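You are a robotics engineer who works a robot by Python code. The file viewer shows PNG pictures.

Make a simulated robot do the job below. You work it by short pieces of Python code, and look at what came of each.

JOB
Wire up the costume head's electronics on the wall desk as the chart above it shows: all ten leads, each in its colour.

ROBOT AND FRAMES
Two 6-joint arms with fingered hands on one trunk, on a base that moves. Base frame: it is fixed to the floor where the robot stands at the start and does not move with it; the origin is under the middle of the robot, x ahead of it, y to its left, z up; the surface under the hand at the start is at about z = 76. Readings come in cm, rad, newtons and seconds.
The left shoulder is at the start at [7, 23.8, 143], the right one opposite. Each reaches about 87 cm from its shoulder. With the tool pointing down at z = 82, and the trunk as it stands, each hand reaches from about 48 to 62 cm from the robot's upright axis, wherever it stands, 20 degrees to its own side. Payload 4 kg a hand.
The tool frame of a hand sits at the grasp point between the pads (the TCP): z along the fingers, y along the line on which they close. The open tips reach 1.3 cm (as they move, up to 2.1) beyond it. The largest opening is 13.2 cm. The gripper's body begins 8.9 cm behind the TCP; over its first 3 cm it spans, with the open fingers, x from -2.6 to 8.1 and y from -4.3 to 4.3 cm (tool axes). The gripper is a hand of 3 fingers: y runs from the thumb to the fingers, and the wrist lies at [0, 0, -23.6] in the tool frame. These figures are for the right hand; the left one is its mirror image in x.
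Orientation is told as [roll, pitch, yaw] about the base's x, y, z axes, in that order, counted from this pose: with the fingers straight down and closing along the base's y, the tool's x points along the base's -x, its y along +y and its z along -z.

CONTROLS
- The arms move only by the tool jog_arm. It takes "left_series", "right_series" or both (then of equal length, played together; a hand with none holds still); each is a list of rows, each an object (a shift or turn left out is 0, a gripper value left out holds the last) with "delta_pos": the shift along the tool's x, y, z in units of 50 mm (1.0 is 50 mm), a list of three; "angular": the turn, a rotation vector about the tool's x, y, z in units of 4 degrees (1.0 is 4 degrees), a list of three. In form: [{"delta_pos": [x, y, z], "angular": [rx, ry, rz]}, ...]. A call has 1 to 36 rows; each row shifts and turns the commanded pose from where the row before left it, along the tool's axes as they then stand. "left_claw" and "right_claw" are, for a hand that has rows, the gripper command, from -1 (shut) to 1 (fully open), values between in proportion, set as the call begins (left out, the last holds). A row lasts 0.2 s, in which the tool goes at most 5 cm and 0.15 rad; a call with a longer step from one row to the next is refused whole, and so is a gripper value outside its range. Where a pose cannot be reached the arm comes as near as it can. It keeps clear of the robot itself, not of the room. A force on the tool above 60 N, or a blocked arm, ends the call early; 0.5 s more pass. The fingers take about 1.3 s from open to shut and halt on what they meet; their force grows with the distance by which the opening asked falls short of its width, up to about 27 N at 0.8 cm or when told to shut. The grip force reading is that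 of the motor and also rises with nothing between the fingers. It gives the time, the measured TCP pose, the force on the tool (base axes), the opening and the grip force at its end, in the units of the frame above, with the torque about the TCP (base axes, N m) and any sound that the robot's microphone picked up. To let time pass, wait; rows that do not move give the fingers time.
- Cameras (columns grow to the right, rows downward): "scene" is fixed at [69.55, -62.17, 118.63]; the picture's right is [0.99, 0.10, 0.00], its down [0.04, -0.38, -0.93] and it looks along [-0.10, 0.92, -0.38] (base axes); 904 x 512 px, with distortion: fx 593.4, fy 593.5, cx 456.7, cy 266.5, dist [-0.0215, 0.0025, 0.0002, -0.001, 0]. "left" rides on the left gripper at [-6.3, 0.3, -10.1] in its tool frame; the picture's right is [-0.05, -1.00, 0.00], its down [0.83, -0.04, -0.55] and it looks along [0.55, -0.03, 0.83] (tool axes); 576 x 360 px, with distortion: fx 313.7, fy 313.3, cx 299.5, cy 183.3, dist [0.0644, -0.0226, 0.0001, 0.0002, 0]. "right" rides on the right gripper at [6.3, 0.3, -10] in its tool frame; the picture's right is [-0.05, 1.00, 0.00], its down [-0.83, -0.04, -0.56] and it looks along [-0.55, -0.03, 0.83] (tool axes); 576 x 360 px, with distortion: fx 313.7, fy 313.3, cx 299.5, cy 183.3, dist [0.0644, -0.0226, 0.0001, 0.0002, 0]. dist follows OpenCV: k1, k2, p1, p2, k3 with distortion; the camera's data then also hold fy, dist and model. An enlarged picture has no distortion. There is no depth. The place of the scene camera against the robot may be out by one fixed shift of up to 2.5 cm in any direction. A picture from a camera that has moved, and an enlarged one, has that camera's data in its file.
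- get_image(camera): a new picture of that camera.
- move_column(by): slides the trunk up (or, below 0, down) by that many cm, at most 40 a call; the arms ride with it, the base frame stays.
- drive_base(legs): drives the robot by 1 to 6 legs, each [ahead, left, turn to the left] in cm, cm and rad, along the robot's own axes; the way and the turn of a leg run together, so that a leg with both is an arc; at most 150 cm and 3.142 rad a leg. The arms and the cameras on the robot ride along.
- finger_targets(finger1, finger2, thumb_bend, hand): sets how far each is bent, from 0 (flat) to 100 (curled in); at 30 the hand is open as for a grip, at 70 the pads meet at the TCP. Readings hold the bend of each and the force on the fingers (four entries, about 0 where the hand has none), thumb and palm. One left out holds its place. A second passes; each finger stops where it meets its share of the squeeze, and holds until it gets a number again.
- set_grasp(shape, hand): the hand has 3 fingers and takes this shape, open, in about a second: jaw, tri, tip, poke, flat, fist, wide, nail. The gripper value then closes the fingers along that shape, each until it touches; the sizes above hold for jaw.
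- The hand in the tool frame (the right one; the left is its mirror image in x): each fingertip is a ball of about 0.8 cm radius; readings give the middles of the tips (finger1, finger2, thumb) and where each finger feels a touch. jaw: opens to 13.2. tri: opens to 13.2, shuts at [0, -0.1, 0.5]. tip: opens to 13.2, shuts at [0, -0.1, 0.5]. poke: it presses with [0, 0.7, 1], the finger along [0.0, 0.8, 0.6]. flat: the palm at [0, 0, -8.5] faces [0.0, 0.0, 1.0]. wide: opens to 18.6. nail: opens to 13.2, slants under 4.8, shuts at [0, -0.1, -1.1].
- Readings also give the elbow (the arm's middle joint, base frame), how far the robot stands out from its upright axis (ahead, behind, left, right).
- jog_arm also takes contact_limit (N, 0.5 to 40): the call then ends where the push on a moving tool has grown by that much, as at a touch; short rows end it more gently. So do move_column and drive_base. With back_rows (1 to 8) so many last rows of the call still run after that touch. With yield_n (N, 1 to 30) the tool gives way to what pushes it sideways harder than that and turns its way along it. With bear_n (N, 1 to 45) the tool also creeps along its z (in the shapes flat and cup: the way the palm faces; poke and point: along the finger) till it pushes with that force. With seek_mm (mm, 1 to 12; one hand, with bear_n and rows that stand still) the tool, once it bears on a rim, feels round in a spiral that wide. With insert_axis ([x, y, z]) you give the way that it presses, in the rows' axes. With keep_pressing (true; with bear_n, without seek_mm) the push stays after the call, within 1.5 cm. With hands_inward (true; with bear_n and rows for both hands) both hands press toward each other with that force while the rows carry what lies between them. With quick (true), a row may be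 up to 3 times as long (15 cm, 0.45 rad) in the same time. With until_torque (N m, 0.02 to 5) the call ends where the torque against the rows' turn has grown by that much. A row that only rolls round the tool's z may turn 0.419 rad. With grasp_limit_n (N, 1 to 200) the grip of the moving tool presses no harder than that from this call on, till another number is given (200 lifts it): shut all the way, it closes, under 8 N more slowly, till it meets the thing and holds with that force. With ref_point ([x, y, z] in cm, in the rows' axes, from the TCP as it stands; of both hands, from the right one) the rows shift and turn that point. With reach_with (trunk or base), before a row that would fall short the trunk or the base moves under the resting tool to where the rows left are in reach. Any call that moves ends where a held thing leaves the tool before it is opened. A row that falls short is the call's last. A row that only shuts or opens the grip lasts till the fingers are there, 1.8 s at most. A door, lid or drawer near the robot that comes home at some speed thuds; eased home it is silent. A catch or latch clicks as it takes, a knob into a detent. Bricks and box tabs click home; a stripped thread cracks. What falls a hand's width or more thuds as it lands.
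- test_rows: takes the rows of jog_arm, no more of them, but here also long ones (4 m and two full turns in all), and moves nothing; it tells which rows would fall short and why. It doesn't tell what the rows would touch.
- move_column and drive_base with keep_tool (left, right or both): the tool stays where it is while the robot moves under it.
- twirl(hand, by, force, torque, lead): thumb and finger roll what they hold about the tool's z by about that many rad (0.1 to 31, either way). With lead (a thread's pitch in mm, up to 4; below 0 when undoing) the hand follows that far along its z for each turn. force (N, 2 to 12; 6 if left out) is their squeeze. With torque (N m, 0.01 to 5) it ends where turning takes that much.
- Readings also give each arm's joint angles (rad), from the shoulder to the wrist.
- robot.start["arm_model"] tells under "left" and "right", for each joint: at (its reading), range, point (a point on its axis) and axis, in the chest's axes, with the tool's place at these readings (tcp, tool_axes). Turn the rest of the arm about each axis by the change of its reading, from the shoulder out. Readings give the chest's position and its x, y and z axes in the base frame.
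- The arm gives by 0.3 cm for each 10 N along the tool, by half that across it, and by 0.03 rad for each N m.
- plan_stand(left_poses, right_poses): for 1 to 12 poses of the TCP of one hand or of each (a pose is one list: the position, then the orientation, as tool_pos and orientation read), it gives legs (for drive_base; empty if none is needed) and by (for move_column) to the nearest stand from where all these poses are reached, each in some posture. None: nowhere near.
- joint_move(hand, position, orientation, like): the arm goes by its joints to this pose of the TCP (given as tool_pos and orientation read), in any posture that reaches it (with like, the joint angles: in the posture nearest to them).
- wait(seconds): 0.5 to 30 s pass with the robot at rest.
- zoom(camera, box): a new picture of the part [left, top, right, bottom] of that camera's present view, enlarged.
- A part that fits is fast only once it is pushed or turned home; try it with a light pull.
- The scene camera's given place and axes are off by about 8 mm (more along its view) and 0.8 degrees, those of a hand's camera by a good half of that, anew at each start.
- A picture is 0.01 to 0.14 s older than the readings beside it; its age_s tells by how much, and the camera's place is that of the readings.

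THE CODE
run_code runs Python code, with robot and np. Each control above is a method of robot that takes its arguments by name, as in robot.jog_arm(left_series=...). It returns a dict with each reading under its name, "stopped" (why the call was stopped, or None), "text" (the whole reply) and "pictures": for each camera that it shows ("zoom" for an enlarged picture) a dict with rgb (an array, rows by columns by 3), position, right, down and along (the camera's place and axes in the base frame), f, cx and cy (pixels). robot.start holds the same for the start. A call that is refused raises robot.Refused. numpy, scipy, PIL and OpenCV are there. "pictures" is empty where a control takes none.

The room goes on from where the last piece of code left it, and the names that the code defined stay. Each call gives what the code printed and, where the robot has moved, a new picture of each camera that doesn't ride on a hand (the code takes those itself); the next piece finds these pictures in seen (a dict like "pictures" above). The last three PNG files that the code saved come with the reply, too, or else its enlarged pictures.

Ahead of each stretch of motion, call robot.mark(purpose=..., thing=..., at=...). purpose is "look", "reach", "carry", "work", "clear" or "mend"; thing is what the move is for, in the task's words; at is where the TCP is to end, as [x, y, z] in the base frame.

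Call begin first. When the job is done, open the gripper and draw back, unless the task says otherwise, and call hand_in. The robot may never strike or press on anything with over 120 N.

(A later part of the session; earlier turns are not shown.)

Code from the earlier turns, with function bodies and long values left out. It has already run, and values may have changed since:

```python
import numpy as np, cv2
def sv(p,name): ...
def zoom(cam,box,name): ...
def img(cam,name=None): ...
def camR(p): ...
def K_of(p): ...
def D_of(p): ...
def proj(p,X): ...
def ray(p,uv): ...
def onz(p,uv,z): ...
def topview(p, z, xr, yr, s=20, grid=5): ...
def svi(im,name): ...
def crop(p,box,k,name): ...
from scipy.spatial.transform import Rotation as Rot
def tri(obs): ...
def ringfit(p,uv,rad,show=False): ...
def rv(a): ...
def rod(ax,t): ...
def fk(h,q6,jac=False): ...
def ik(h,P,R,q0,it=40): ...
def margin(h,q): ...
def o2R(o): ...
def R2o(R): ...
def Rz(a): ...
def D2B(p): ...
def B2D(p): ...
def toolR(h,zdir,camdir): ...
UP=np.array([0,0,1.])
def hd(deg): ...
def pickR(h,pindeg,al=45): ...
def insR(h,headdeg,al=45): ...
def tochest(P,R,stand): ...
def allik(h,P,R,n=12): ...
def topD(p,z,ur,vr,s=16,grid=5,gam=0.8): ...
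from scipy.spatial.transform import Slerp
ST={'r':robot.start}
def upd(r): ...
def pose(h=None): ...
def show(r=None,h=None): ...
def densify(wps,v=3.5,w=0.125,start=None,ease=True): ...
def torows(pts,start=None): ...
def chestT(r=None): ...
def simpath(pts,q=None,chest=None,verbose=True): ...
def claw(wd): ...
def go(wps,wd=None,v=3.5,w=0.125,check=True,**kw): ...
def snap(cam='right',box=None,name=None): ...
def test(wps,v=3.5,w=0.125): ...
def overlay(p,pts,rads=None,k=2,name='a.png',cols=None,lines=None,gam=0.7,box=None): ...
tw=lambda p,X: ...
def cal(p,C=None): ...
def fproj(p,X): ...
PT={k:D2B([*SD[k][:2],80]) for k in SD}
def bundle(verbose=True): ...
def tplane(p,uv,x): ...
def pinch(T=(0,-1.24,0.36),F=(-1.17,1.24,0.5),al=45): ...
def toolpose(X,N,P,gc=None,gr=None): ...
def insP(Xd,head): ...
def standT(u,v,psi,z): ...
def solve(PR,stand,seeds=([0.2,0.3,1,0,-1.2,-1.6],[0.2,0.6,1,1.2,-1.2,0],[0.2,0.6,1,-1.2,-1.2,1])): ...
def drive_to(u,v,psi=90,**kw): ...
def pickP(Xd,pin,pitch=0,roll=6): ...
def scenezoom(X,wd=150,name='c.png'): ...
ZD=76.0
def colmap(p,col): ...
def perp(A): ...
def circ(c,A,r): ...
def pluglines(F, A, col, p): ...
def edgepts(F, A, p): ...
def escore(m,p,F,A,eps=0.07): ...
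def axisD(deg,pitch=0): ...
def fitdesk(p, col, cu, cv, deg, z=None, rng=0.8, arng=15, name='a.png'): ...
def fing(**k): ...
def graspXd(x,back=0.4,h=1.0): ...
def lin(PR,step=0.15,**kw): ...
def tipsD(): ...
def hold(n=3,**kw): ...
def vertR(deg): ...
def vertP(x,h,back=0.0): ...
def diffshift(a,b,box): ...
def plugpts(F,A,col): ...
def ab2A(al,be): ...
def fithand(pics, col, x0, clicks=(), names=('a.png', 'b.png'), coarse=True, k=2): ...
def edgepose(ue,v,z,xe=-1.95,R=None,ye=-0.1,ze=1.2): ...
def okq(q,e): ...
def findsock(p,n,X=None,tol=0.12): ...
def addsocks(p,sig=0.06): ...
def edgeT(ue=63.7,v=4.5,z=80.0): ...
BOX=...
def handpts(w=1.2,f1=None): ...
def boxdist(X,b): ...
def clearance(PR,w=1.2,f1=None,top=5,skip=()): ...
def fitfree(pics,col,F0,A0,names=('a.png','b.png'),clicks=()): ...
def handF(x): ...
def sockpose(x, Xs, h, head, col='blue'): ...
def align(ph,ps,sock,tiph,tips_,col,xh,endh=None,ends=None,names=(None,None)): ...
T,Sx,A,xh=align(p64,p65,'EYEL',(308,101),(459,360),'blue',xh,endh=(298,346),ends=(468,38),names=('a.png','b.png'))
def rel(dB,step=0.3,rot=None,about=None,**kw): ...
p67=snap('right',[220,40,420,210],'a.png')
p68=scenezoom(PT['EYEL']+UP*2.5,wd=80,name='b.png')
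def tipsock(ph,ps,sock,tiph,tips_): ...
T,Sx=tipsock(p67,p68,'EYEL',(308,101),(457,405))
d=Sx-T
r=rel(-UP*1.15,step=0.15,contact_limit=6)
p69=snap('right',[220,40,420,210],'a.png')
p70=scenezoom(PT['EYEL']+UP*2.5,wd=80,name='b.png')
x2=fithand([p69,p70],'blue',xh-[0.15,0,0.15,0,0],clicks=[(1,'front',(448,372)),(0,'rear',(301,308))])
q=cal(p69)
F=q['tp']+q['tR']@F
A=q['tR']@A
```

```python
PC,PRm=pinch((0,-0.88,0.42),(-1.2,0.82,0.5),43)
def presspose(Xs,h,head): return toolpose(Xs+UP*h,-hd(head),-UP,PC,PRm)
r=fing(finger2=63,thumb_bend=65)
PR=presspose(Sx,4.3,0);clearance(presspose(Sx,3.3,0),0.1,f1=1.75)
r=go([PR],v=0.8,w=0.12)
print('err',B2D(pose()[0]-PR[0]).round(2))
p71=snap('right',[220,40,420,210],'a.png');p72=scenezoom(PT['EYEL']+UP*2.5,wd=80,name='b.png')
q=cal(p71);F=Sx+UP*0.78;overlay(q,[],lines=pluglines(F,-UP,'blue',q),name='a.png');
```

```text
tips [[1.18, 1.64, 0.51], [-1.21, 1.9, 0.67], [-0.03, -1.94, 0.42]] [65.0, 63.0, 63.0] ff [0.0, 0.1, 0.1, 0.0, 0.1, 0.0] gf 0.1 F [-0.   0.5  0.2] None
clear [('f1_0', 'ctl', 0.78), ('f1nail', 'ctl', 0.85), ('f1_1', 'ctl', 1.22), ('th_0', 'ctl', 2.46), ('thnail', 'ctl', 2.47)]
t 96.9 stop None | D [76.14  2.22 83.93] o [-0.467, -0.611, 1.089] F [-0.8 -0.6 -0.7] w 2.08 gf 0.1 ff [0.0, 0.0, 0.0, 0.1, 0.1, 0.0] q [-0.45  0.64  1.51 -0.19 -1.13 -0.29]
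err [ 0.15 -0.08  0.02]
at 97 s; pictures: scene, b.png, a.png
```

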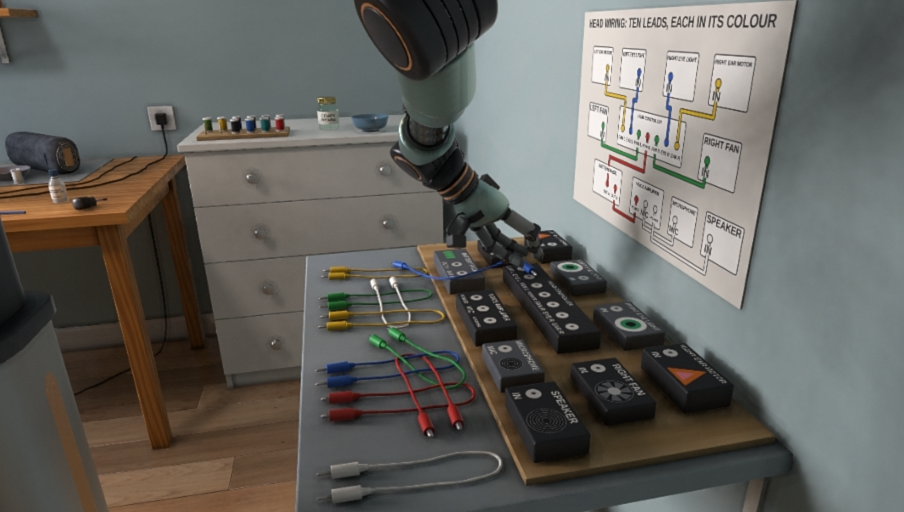

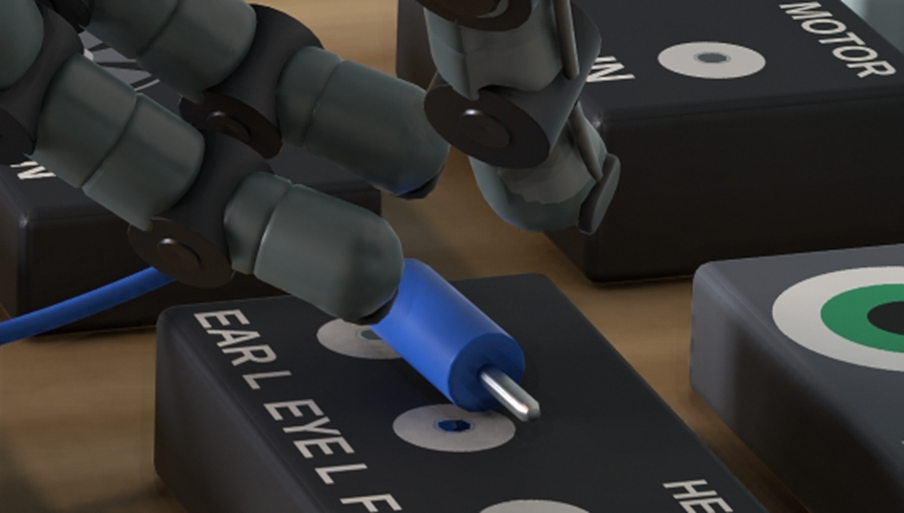

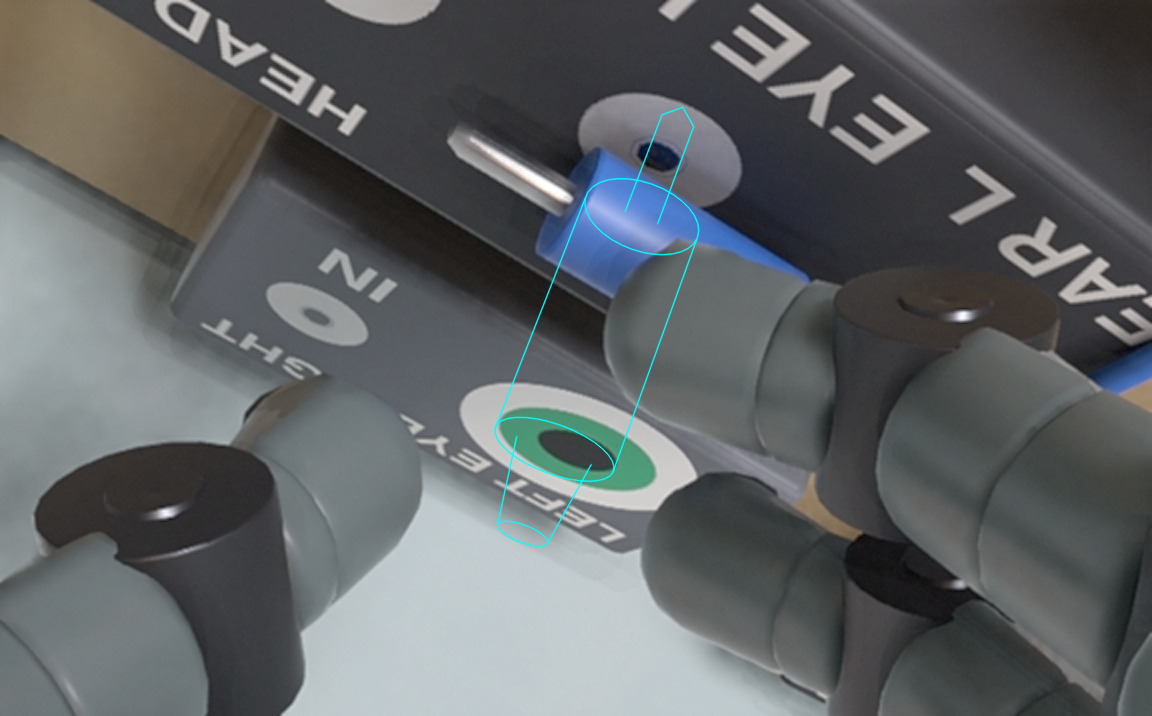

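```python
T,e=tri([(cal(p71),(226,68)),(cal(p72),(535,413))]);print(B2D(T),e)
T2,e=tri([(cal(p71),(282,102)),(cal(p72),(487,372))]);print(B2D(T2),e)
d=B2D(T-T2);print(np.degrees(np.arctan2(d[1],d[0])))
def vertP(x,h,back=0.0,zs=None):
    zs=ZD if zs is None else zs
    a=np.radians(x[2]);R=vertR(x[2]);X=D2B([x[0]-back*np.cos(a),x[1]-back*np.sin(a),zs+h]);return X-R@np.array([0,-0.03,0.47]),R
hdg=np.degrees(np.arctan2(d[1],d[0]));c=B2D(T2)-d/np.linalg.norm(d)*1.35
xa=np.array([c[0],c[1],hdg]);print(xa)
P,R=pose();PR=vertP(xa,4.6,back=1.5,zs=79.63)
wps=[(P+UP*2.5+D2B([-1,0,0]),R),PR];test(wps)
p73=scenezoom(D2B([66,12,80]),wd=220,name='a.png')
```

```text
[77.07695634  0.64334534 80.53077081] [0.03203556927893287, 0.03203556927890833]
[76.82038067  1.8923121  80.67610336] [0.02489453925267833, 0.024894539252687836]
-78.3912133997893
[ 76.55047035   3.20618971 -78.3912134 ]
sim n 13 err 0.01 marg [0.47 1.08 0.85 1.76 0.81 0.85] maxdq 0.25 min|q5| 0.80 qend [-0.31  0.97  1.19  1.1  -1.07 -2.15]
every row is in reach
right fingertips at the last pose, as now bent (base frame): [[70.2, 26.1, 84.1], [68.6, 28.0, 84.0], [72.5, 28.8, 84.2]]
at 99 s; pictures: scene, a.png
```

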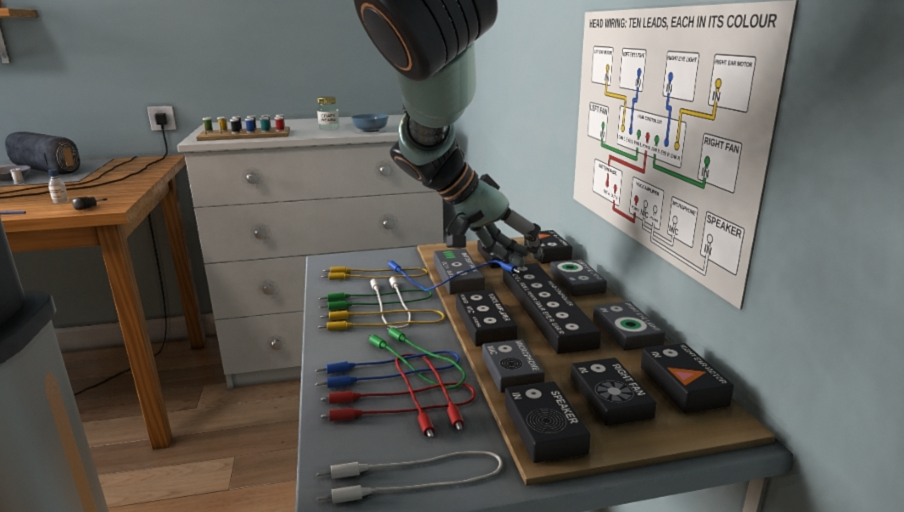

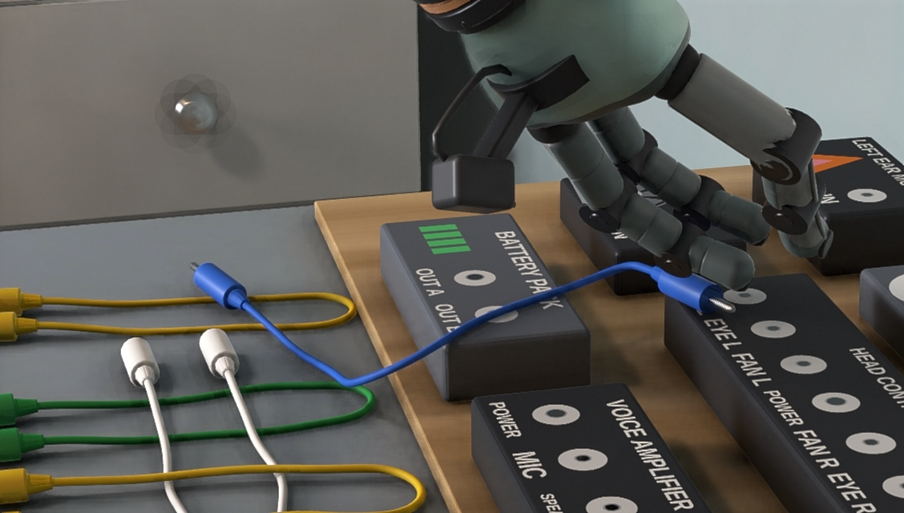

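```python
r=upd(robot.wait(seconds=1.5))
p74=scenezoom(D2B([66,12,80]),wd=220,name='a.png');p75=snap('right',name='b.png');p76=scenezoom(D2B([73.5,6,80]),wd=80,name='c.png')
```

```text
at 101 s; pictures: scene, a.png, b.png, c.png
```

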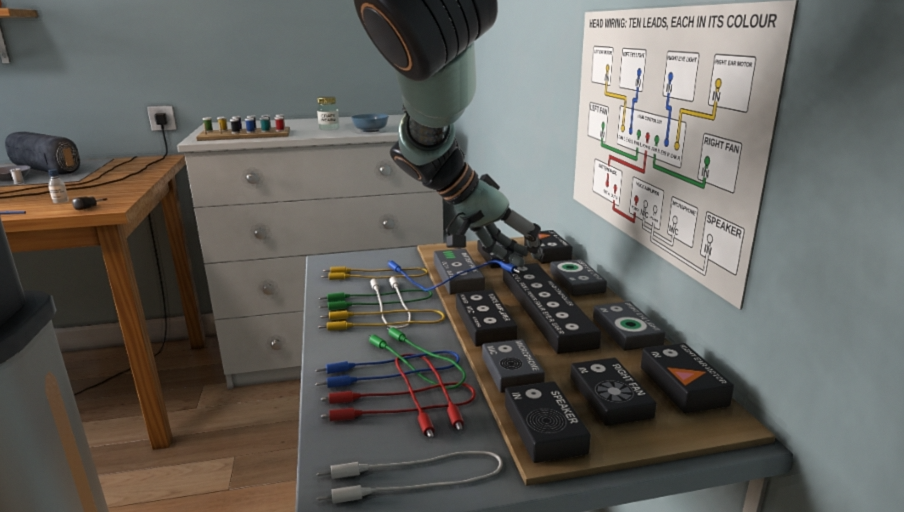

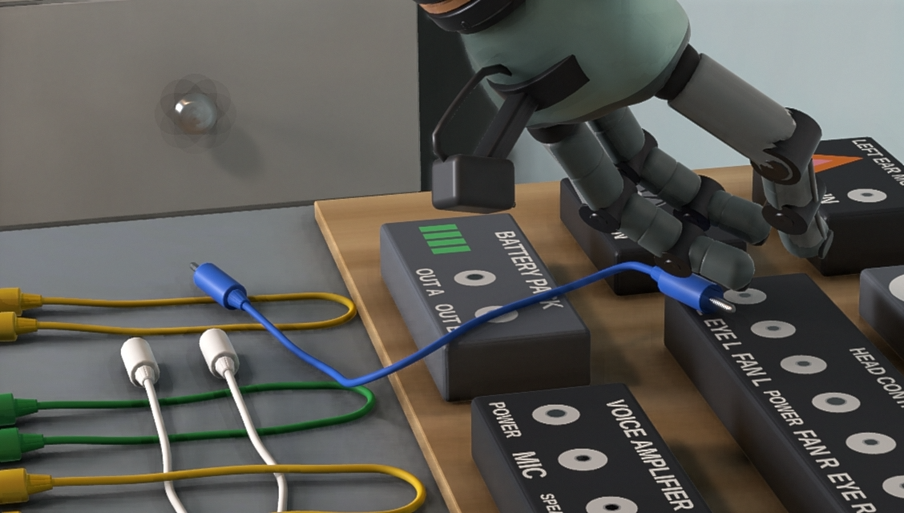

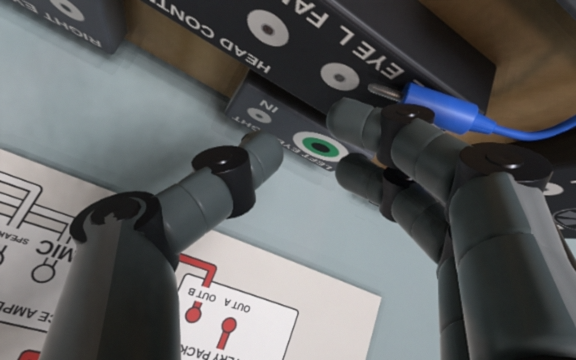

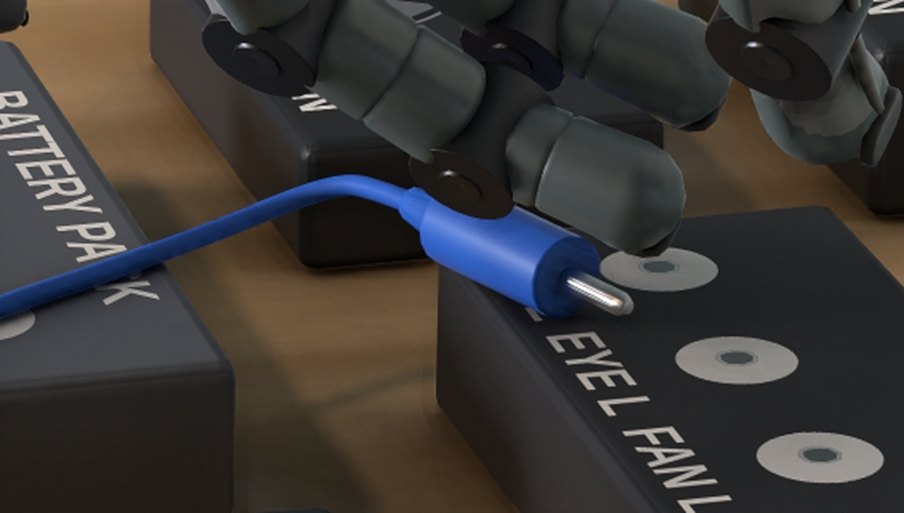

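```python
p77=snap('right',[350,50,550,175],'/tmp/z.png')
T,e=tri([(cal(p75),(368,87)),(cal(p76),(632,308))]);E,e2=tri([(cal(p75),(496,128)),(cal(p76),(408,203))]);print(B2D(T),B2D(E),e,e2,np.linalg.norm(T-E))
A=(T-E)/np.linalg.norm(T-E)
F1,A1=fitfree([p77,p76],'blue',T-A*1.4,A,clicks=[(1,'tip',(632,308))])
for uv in [(440,262),(835,207)]: print(B2D(onz(cal(p76),uv,79.58)[0]))
print(B2D(onz(cal(p75),(495,68),79.58)[0]),B2D(onz(cal(p75),(410,0),79.58)[0]))
```

```text
[75.35419231  3.38564045 80.24442079] [73.51231655  8.28775315 80.11176613] [0.04201115446639239, 0.04201115446637646] [0.009293756523812945, 0.009293756523817838] 5.23839789895054
in hand [  1.     5.13   1.59  55.3  -67.07] score [np.float64(0.51), np.float64(0.45)] click 0.016
   tip s 3.04 dist 2.05 [-0.8  -0.7  -1.75]
   tip s 1.99 dist 3.41 [-2.82 -1.32 -1.4 ]
   tip s 5.66 dist 4.11 [-2.86 -1.59 -2.48]
front [74.79  4.64 80.22] heading -68.4 down 0.4
[73.67255811  7.18821107 79.58      ]
[80.00080848  7.77717115 79.58      ]
[72.07782175  5.92561118 79.58      ] [72.09945117  2.14817841 79.58      ]
at 101 s; pictures: z.png, a.png, b.png
```

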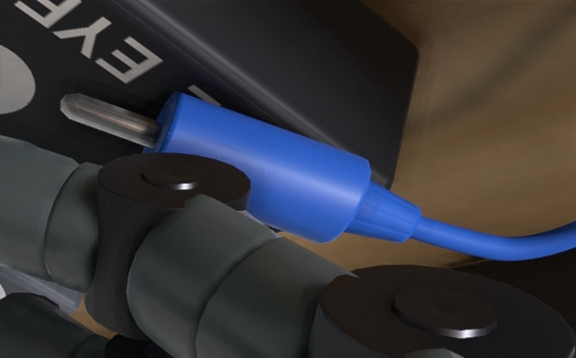

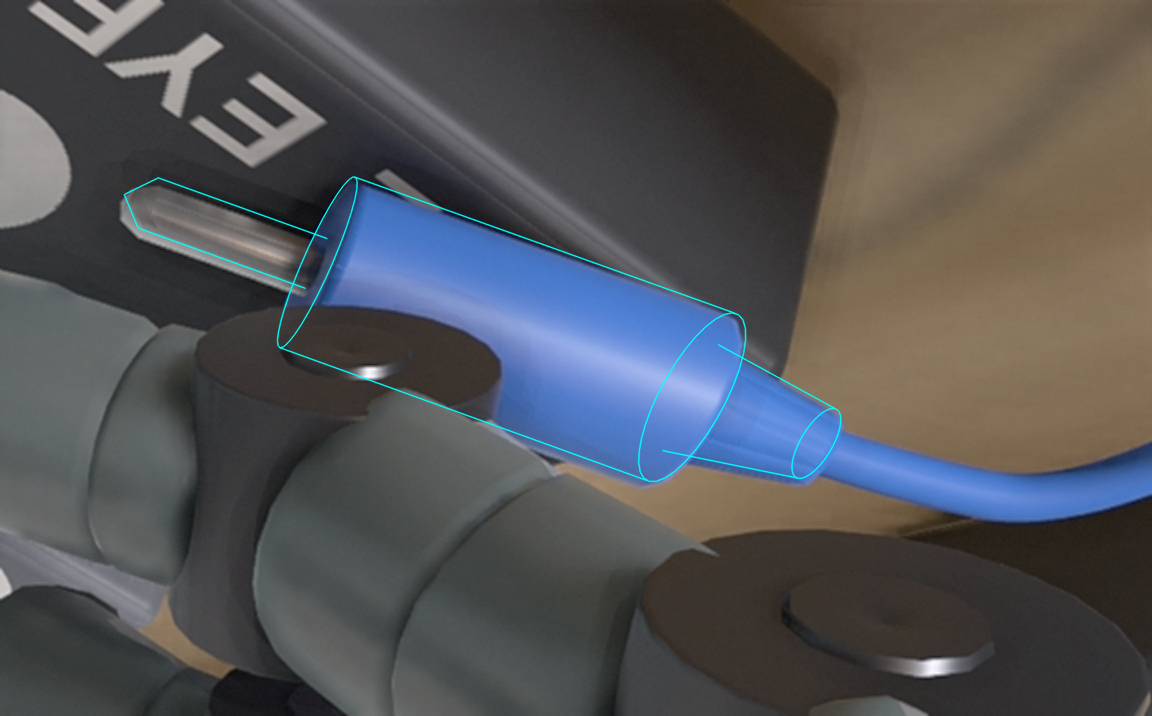

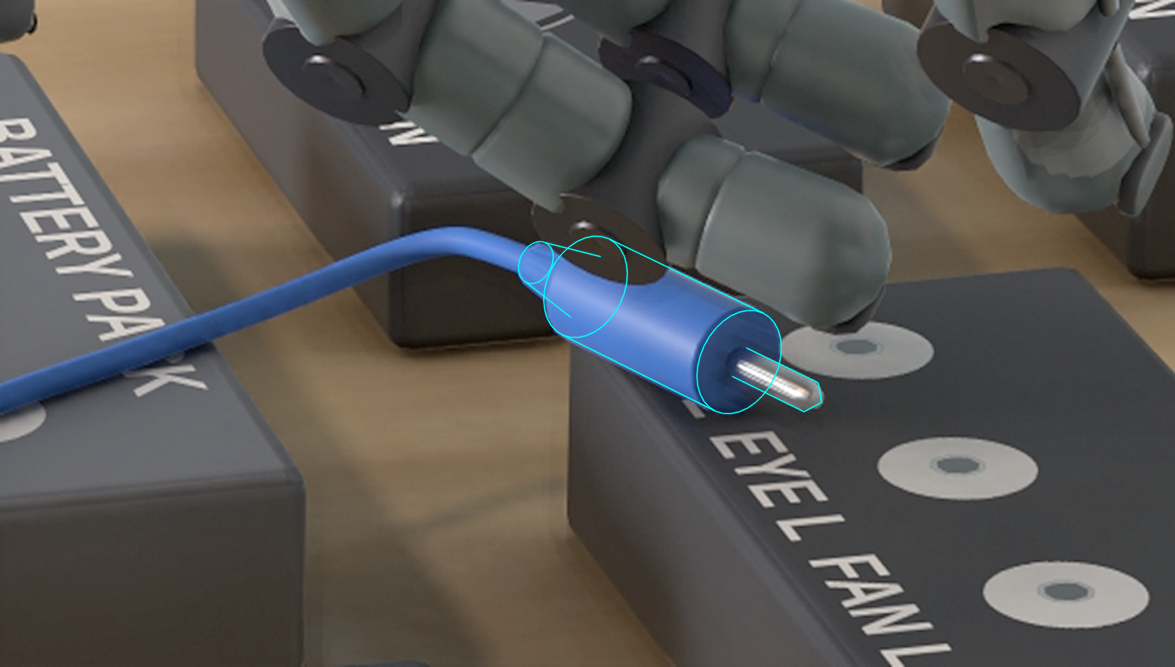

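```python
BOX['ctl']=(73.68,79.9,-17.3,7.9,79.63)
def rollN(A,roll):
    N=UP-A*(A@UP);N/=np.linalg.norm(N);E=np.cross(A,N);return N*np.cos(np.radians(roll))+E*np.sin(np.radians(roll))
def pinchpose(F,A,d=2.05,roll=0,up=0.0,al=45):
    gc,gr=pinch((0,-1.15,0.42),(-1.2,1.1,0.5),al);N=rollN(A,roll);return toolpose(F-A*d+N*up,N,A,gc,gr)
for roll,up in((14,0.17),(18,0.1),(21,0.05)):
    PRg=pinchpose(F1,A1,2.05,roll,up);print(roll,up,end=' ');clearance(PRg,1.3,top=4);print('    closed',end=' ');clearance(PRg,0.65,top=4)
PRg=pinchpose(F1,A1,2.05,16,0.15)
for st in [(13.5,-22,88.2,143),(13.5,-14,88.2,143),(13.5,-8,88.2,143),(13.5,-14,88.2,137),(13.5,-22,88.2,135)]:
    print(st,[None if q is None else q.round(2).tolist() for q in [solve(PRg,st,seeds=([-0.3,0.6,1.0,0.6,-1.5,-2],)),solve((PRg[0]+UP*4,PRg[1]),st,seeds=([-0.3,0.6,1.0,0.6,-1.5,-2],))]+[solve(sockpose(xh,PT['EYEL'],2.4,h_),st,seeds=([-0.5,0.6,1.4,-0.3,-1.0,0],)) for h_ in (-30,0,30)]])
```

```text
14 0.17 clear [('thnail', 'ctl', 0.13), ('th_0', 'ctl', 0.22), ('f2nail', 'ctl', 0.4), ('f2_0', 'ctl', 0.41)]
    closed clear [('f2nail', 'ctl', 0.16), ('f2_0', 'ctl', 0.17), ('thnail', 'ctl', 0.17), ('th_0', 'ctl', 0.26)]
18 0.1 clear [('thnail', 'ctl', 0.19), ('th_0', 'ctl', 0.26), ('f2_0', 'ctl', 0.32), ('f2nail', 'ctl', 0.34)]
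    closed clear [('f2_0', 'ctl', 0.08), ('f2nail', 'ctl', 0.09), ('thnail', 'ctl', 0.21), ('th_0', 'ctl', 0.28)]
21 0.05 clear [('thnail', 'ctl', 0.24), ('f2_0', 'ctl', 0.25), ('f2nail', 'ctl', 0.28), ('th_0', 'ctl', 0.29)]
    closed clear [('f2_0', 'ctl', 0.01), ('f2nail', 'ctl', 0.03), ('thnail', 'ctl', 0.25), ('th_0', 'ctl', 0.29)]
(13.5, -22, 88.2, 143) [None, [0.31, 0.47, 0.76, -0.16, -1.64, -2.59], [-0.15, 0.57, 1.28, -0.09, -1.48, 0.35], [-0.46, 0.65, 1.51, -0.16, -1.16, 0.16], [-0.71, 0.78, 1.55, -0.28, -0.71, 0.08]]
(13.5, -14, 88.2, 143) [[0.06, 0.51, 0.89, -0.06, -1.57, -2.52], [-0.04, 0.58, 1.13, 0.03, -1.72, -2.51], [-0.43, 0.67, 1.46, 0.03, -1.44, 0.49], [-0.72, 0.73, 1.62, -0.16, -1.09, 0.35], [-0.94, 0.83, 1.59, -0.48, -0.66, 0.4]]
(13.5, -8, 88.2, 143) [[-0.16, 0.57, 1.1, 0.06, -1.58, -2.46], [-0.26, 0.66, 1.3, 0.16, -1.7, -2.42], [-0.63, 0.74, 1.55, 0.09, -1.37, 0.61], [-0.89, 0.77, 1.65, -0.2, -1.03, 0.51], [-1.08, 0.83, 1.58, -0.67, -0.62, 0.63]]
(13.5, -14, 88.2, 137) [[-0.07, 0.61, 1.22, 0.07, -1.78, -2.5], [-0.14, 0.7, 1.39, 0.17, -1.89, -2.47], [-0.57, 0.87, 1.69, 0.23, -1.56, 0.6], [-0.92, 1.01, 1.84, 0.01, -1.21, 0.56], None]
(13.5, -22, 88.2, 135) [[0.21, 0.53, 1.0, -0.09, -1.8, -2.61], [0.16, 0.59, 1.18, -0.03, -1.93, -2.62], [-0.28, 0.76, 1.59, 0.11, -1.69, 0.4], [-0.64, 0.94, 1.81, 0.07, -1.33, 0.31], [-1.08, 1.28, 1.85, -0.17, -0.89, 0.56]]
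at 101 s; pictures: none, as the robot has not moved
```

```python
robot.mark(purpose='mend',thing='blue lead, first plug',at=PRg[0].tolist())
P,R=pose()
hov=(PRg[0]+UP*4.2-A1*1.5,PRg[1])
r=go([(P+UP*2.5,R),(D2B([74.5,1.5,88]),vertR(250)),(hov[0]+D2B([0,-6,1.5]),hov[1])],wd=1.35,v=3.5,w=0.14)
r=drive_to(13.5,-16,psi=88.2)
r=go([hov]);print(r['right_fingertips'])
p78=snap('right',[190,40,390,190],'/tmp/z.png');p79=scenezoom(D2B([73.5,6,80]),wd=80,name='/tmp/z.png')
F1,A1=fitfree([p78,p79],'blue',F1,A1)
```

```text
t 105.0 stop None | D [73.48  1.79 86.81] o [0.133, 0.8, 2.675] F [-0.7  0.1 -0.1] w 1.35 gf 0.1 ff [0.0, 0.0, 0.1, 0.0, 0.0, 0.0] q [ 0.06  0.55  1.11 -0.03 -1.78 -2.54]
base [ 13.4 -16.2   0. ] 88.2
t 106.6 stop None | D [73.31  8.14 86.76] o [0.137, 0.801, 2.677] F [ 0.  -0.5  0.6] w 1.35 gf 0.1 ff [0.0, 0.0, 0.0, 0.0, 0.0, 0.0] q [ 0.06  0.55  1.11 -0.03 -1.78 -2.54]
t 107.3 stop None | D [73.42  7.75 85.33] o [0.137, 0.801, 2.677] F [-0.1  0.4  0.2] w 1.35 gf 0.1 ff [0.0, 0.1, 0.1, 0.1, 0.1, 0.1] q [ 0.08  0.53  1.04 -0.05 -1.73 -2.54]
[[1.25, 1.35, 0.49], [-1.23, 1.45, 0.56], [0.09, -1.47, 0.39]]
in hand [-2.37  0.12  4.95 41.97 17.86] score [np.float64(0.47), np.float64(0.63)] click 0.0
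   tip s -0.47 dist 5.85 [ 3.92  1.37 -4.12]
   tip s -1.97 dist 4.29 [ 2.4   1.93 -2.99]
   tip s -2.15 dist 4.98 [ 3.83 -0.93 -3.04]
front [74.73  4.53 80.26] heading -68.2 down 0.1
at 107 s; pictures: scene, z.png, a.png, b.png
```

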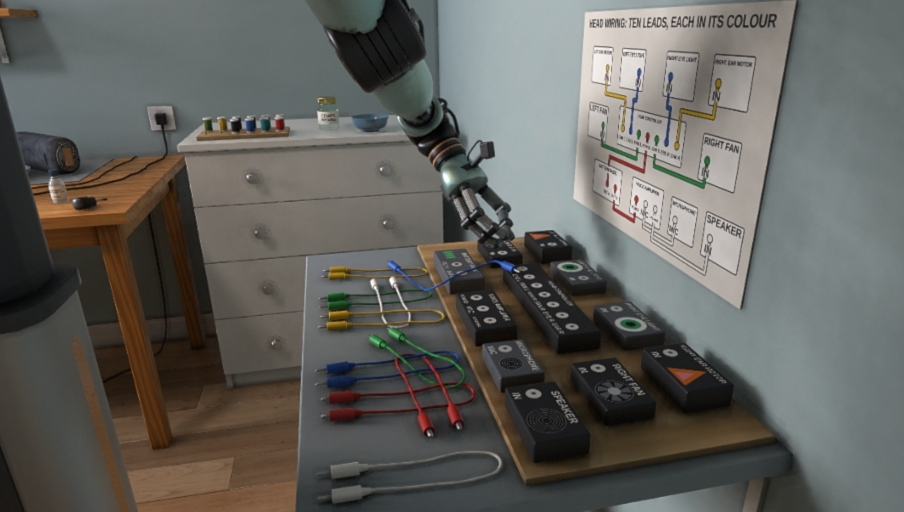

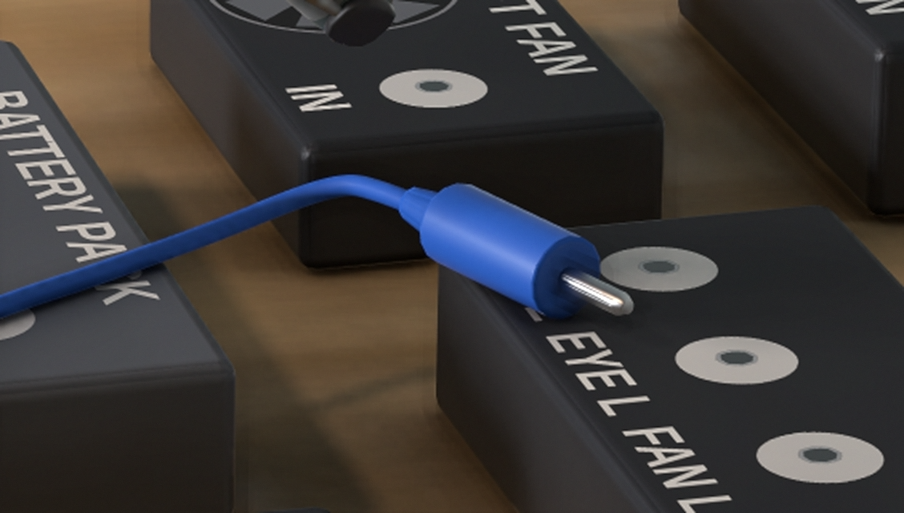

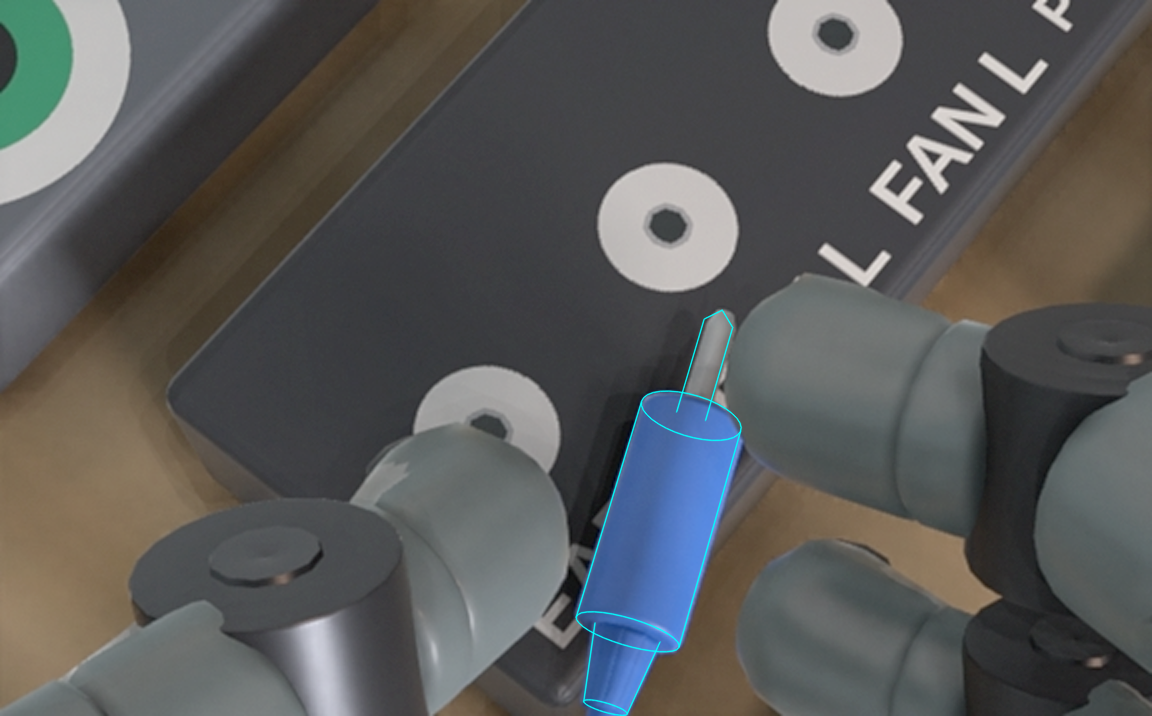

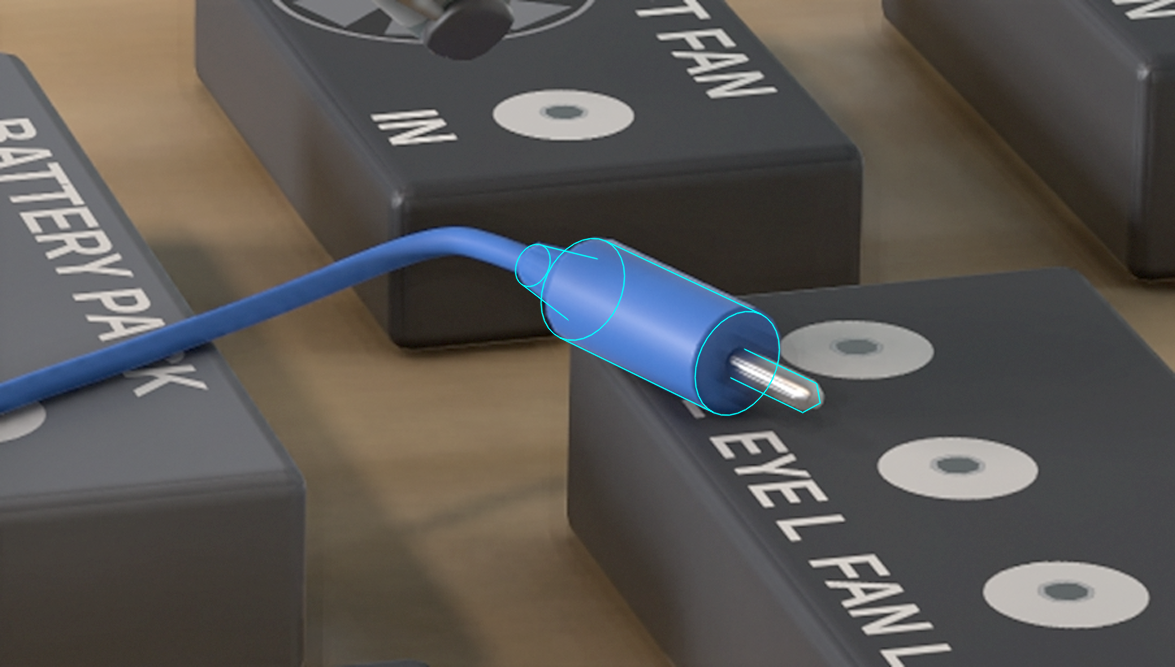

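```python
PRg=pinchpose(F1,A1,2.0,16,0.08)
r=go([(PRg[0]+UP*2.0-A1*0.3,PRg[1]),(PRg[0]+UP*0.8,PRg[1])],v=1.5)
r=lin(PRg,step=0.27);print('err',B2D(pose()[0]-PRg[0]).round(2),tipsD())
p80=snap('right',[190,70,390,220],'a.png')
r=fing(finger2=72,thumb_bend=72);print(r.get('right_touch'))
P,R=pose()
r=go([(P+UP*2.5,R)],v=1.0);print(r['right_fingertips'],r.get('right_touch'))
p81=snap('right',[220,70,420,220],'b.png');p82=scenezoom(pose()[0],wd=80,name='c.png')
```

```text
t 108.6 stop None | D [74.12  6.13 81.67] o [0.127, 0.798, 2.68] F [0.4 0.4 0.2] w 1.35 gf 0.0 ff [0.0, 0.0, 0.0, 0.1, 0.0, 0.1] q [ 0.11  0.5   0.88 -0.08 -1.58 -2.53]
t 109.7 stop None | D [74.28  6.6  81.32] o [0.137, 0.8, 2.689] F [0.6 0.4 0.2] w 1.35 gf 0.0 ff [0.0, 0.0, 0.0, 0.0, 0.0, 0.1] q [ 0.15  0.49  0.82 -0.1  -1.56 -2.54]
err [0.21 0.26 0.23] [[74.08  4.84 82.01]
 [72.79  5.93 80.19]
 [75.6   7.28 80.98]]
tips [[1.25, 1.35, 0.49], [-1.17, 1.61, 0.75], [-0.03, -0.19, 0.06]] [66.0, 65.0, 73.0] ff [0.3, 12.6, 0.0, 0.0, 11.9, 0.0] gf 12.2 F [-0.3 -0.2  0.4] None
[None, [-1.03, 1.11, 0.66], [-0.48, 0.11, 0.4]]
t 112.4 stop None | D [74.33  6.5  83.81] o [0.137, 0.8, 2.689] F [-0.2  0.7  0.2] w 0.54 gf 12.2 ff [0.5, 12.6, 0.1, 0.1, 11.6, 0.1] q [ 0.08  0.53  0.98 -0.05 -1.66 -2.54]
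[[1.25, 1.35, 0.49], [-1.17, 1.61, 0.75], [-0.03, -0.19, 0.06]] [[0.75, 1.34, 1.39], [-1.08, 1.14, 0.77], [-0.41, 0.18, 0.41]]
at 112 s; pictures: scene, a.png, b.png, c.png
```

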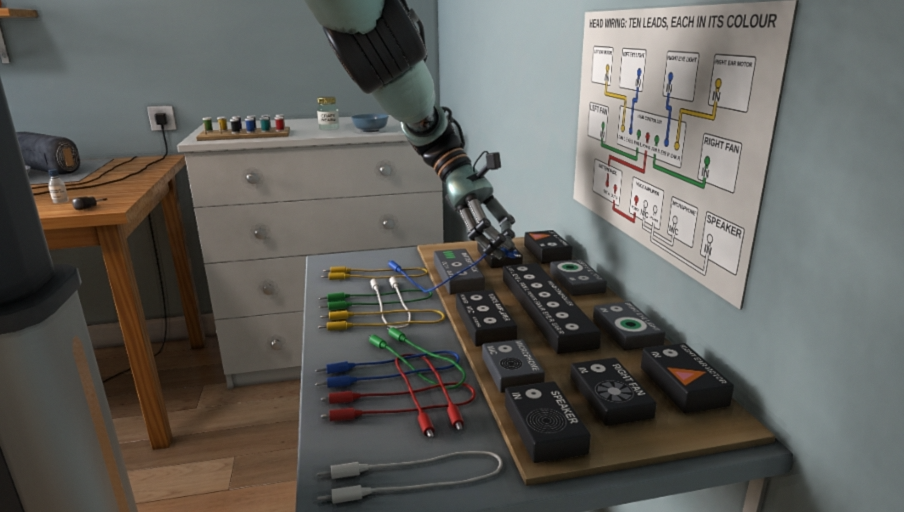

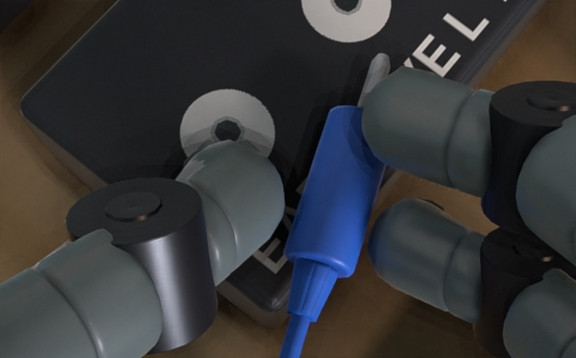

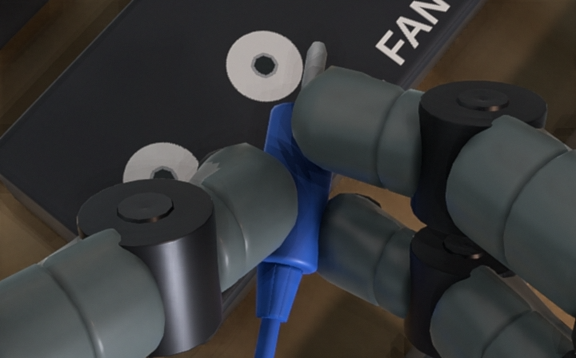

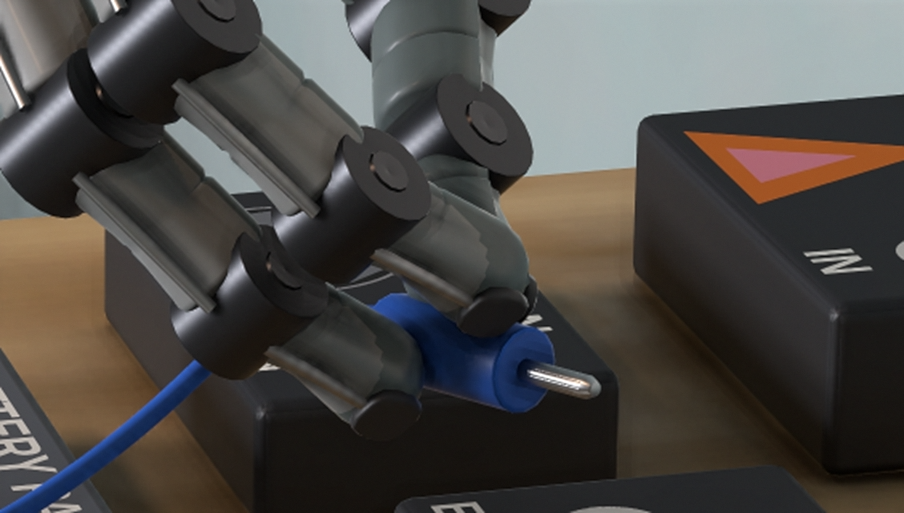

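```python
CMD={'p':None}
def cmdpose(): return CMD['p'] if CMD['p'] is not None else pose()
def run(pts,wd=None,check=True,**kw):
    if check:
        q,e,mm,dq=simpath(pts,verbose=False)
        if e>0.3 or dq>0.7: simpath(pts);raise RuntimeError('path not ok')
    rows=torows(pts,cmdpose())
    while rows:
        a={'right_series':rows[:36]};rows=rows[36:]
        if wd is not None:a['right_claw']=claw(wd)
        r=upd(robot.jog_arm(**a,**kw))
        if r['stopped']:break
    bad=r['stopped'] or any(k in kw for k in('bear_n','yield_n')) or 'out of reach' in r['text']
    CMD['p']=None if bad else pts[-1]
    show()
    if not bad: print('   lag',B2D(pose()[0]-pts[-1][0]).round(2))
    return r
def go(wps,wd=None,v=3.5,w=0.125,**kw): return run(densify(wps,v,w,start=cmdpose()),wd,**kw)
def lin(PR,step=0.15,**kw):
    P0,Q0=cmdpose();n=max(1,int(np.ceil(max(np.linalg.norm(PR[0]-P0)/step,Rot.from_matrix(Q0.T@PR[1]).magnitude()/0.1))));sl=Slerp([0,1],Rot.from_matrix(np.array([Q0,PR[1]])))
    return run([(P0+(PR[0]-P0)*t,sl(t).as_matrix()) for t in np.arange(1,n+1)/n],**kw)
def rel(dB,step=0.3,rot=None,about=None,**kw):
    P,R=cmdpose();P2=P+dB;R2=R
    if rot is not None: R2=rot@R;P2=about+dB+rot@(P-about)
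    return lin((P2,R2),step=step,**kw)
def hold(n=3,**kw):
    r=upd(robot.jog_arm(right_series=[{'delta_pos':[0,0,0]}]*n,**kw));show()
    if r['stopped'] or 'bear_n' in kw or 'yield_n' in kw: CMD['p']=None
    return r
_dt=drive_to
def drive_to(u,v,psi=88.2,**kw): r=_dt(u,v,psi,**kw);CMD['p']=None;return r
xh=fithand([p81,p82],'blue',[-0.3,0.7,0.9,43,10],clicks=[(0,'tip',(318,42)),(0,'end',(272,318)),(1,'tip',(598,389)),(1,'front',(527,371))])
clearance(sockpose(xh,PT['EYEL'],0,0),0.4,f1=1.35)
def via(Ra,Rb,t=0.5): return Slerp([0,1],Rot.from_matrix(np.array([Ra,Rb])))(t).as_matrix()
PR=sockpose(xh,PT['EYEL'],2.2,0);P,R=pose()
wps=[(P+UP*3,via(R,PR[1],0.1)),(D2B([74.5,4,89]),via(R,PR[1],0.5)),(PR[0]+UP*2+D2B([-0.3,0,0]),via(R,PR[1],0.97)),PR]
test(wps);
```

```text
in hand [-0.42  0.71  1.17 47.05 12.17] score [np.float64(0.3), np.float64(0.36)] click 0.028
   tip s 0.88 dist 1.70 [ 1.04  0.46 -1.26]
   tip s -0.63 dist 1.08 [-0.3   1.03 -0.  ]
   tip s -0.65 dist 1.33 [ 0.85 -0.76 -0.68]
clear [('f1_0', 'ctl', -0.29), ('f1nail', 'ctl', -0.2), ('f1_1', 'ctl', 0.26), ('th_0', 'ctl', 1.1), ('thnail', 'ctl', 1.12)]
sim n 21 err 0.00 marg [0.43 0.96 0.74 2.42 0.28 0.52] maxdq 0.16 min|q5| 1.16 qend [-0.6   0.61  1.56 -0.34 -1.16  0.17]
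every row is in reach
right fingertips at the last pose, as now bent (base frame): [[70.2, 25.8, 82.4], [71.5, 27.1, 83.9], [71.3, 24.9, 83.8]]
at 112 s; pictures: scene, a.png, b.png
```

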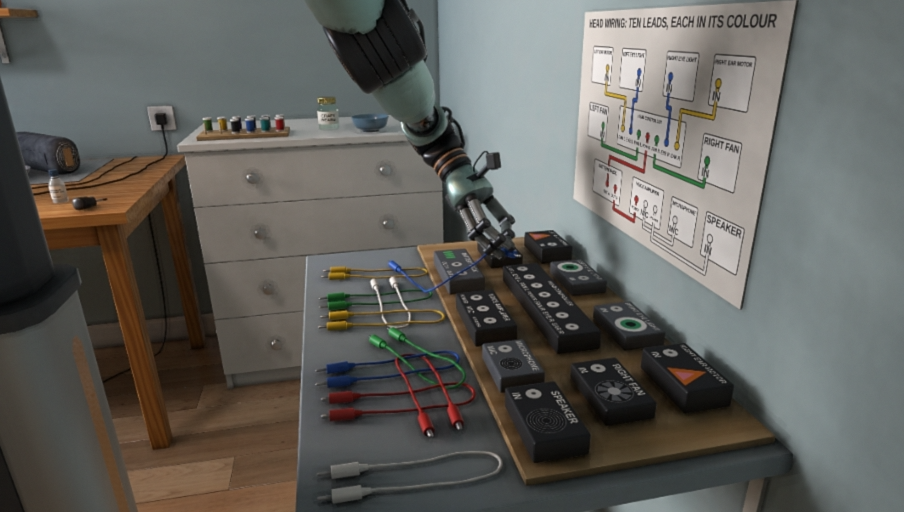

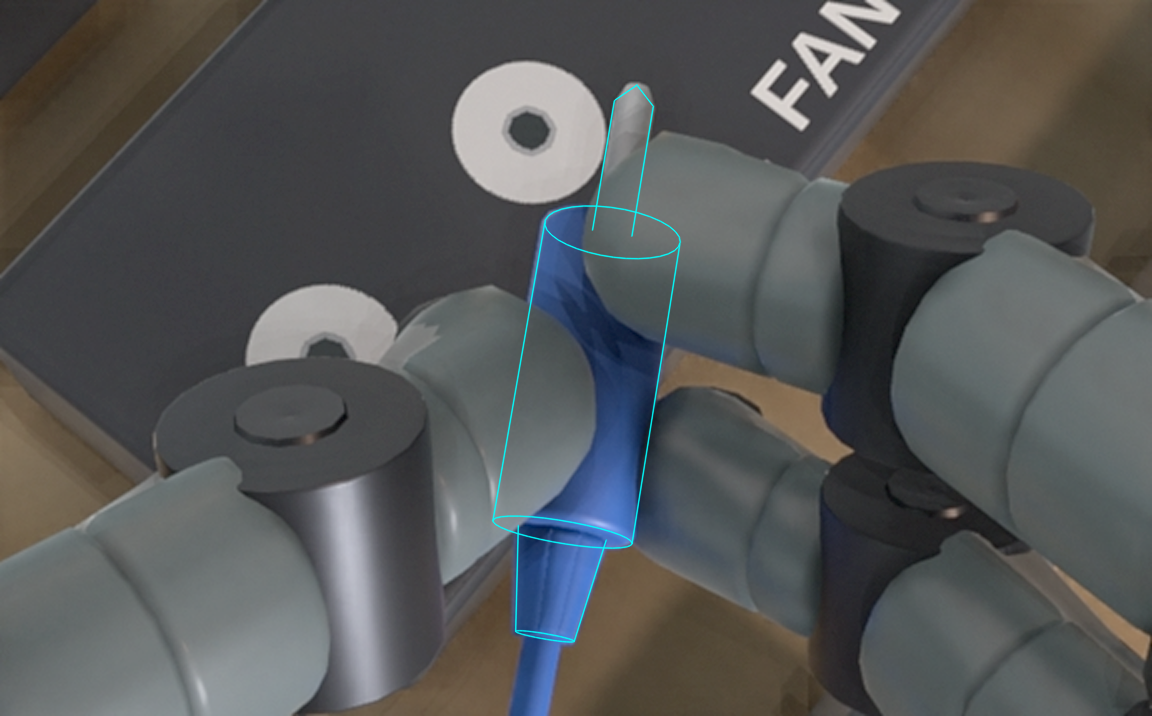

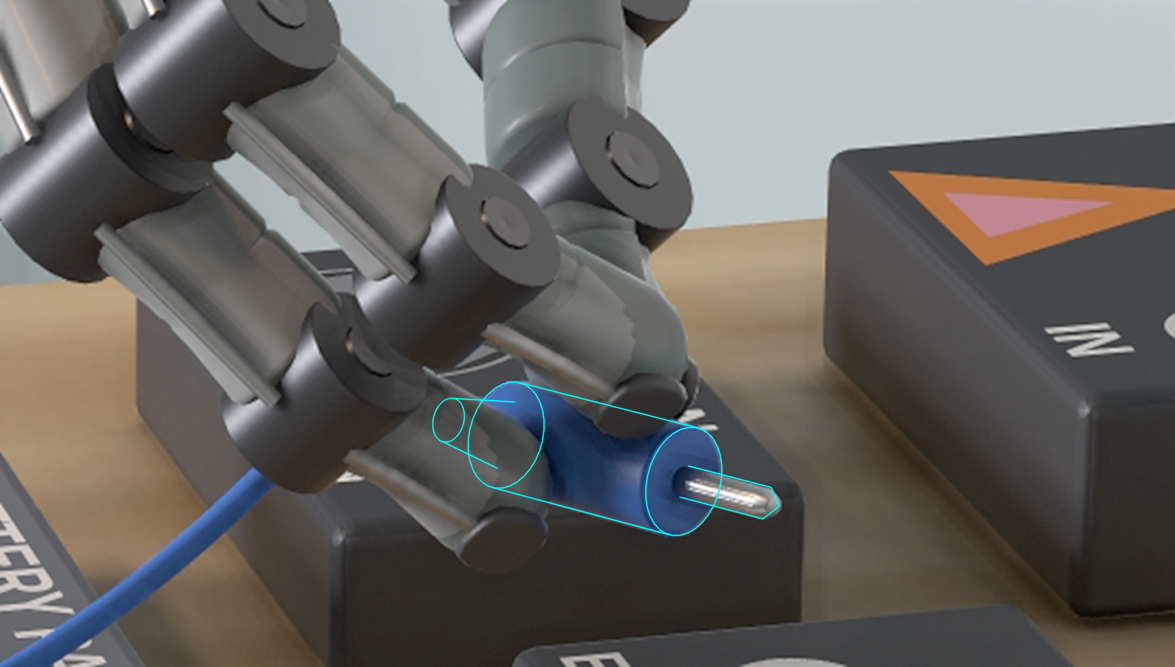

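```python
HEAD=30
PR=sockpose(xh,PT['EYEL'],2.0,HEAD);P,R=pose()
robot.mark(purpose='carry',thing='blue lead to EYE L',at=sockpose(xh,PT['EYEL'],0,HEAD)[0].tolist())
wps=[(P+UP*2.5,via(R,PR[1],0.1)),(D2B([74.8,3.5,88]),via(R,PR[1],0.5)),(PR[0]+UP*1.8+D2B([-0.2,0,0]),via(R,PR[1],0.97)),PR]
r=go(wps);print(r['right_fingertips'],r.get('right_touch'))
p83=snap('right',[220,40,420,210],'a.png');p84=scenezoom(PT['EYEL']+UP*2.5,wd=80,name='b.png');p85=scenezoom(D2B([68,10,83]),wd=220,name='c.png')
```

```text
t 114.8 stop stopped in row 10 (right hand): the held thing left the tool; the commanded pose is now the measured one | D [74.61  3.62 88.09] o [-0.394, 0.105, 1.891] F [0.8 0.4 0.3] w 0.64 gf 0.0 ff [0.0, 0.0, 0.1, 0.1, 0.1, 0.0] q [-0.75  1.14  1.71  0.6  -1.08 -1.22]
   >> stopped in row 10 (right hand): the held thing left the tool; the commanded pose is now the measured one
[[1.25, 1.35, 0.49], [-1.2, 0.34, 0.3], [-0.01, -0.27, 0.12]] None
at 116 s; pictures: scene, a.png, b.png, c.png
```

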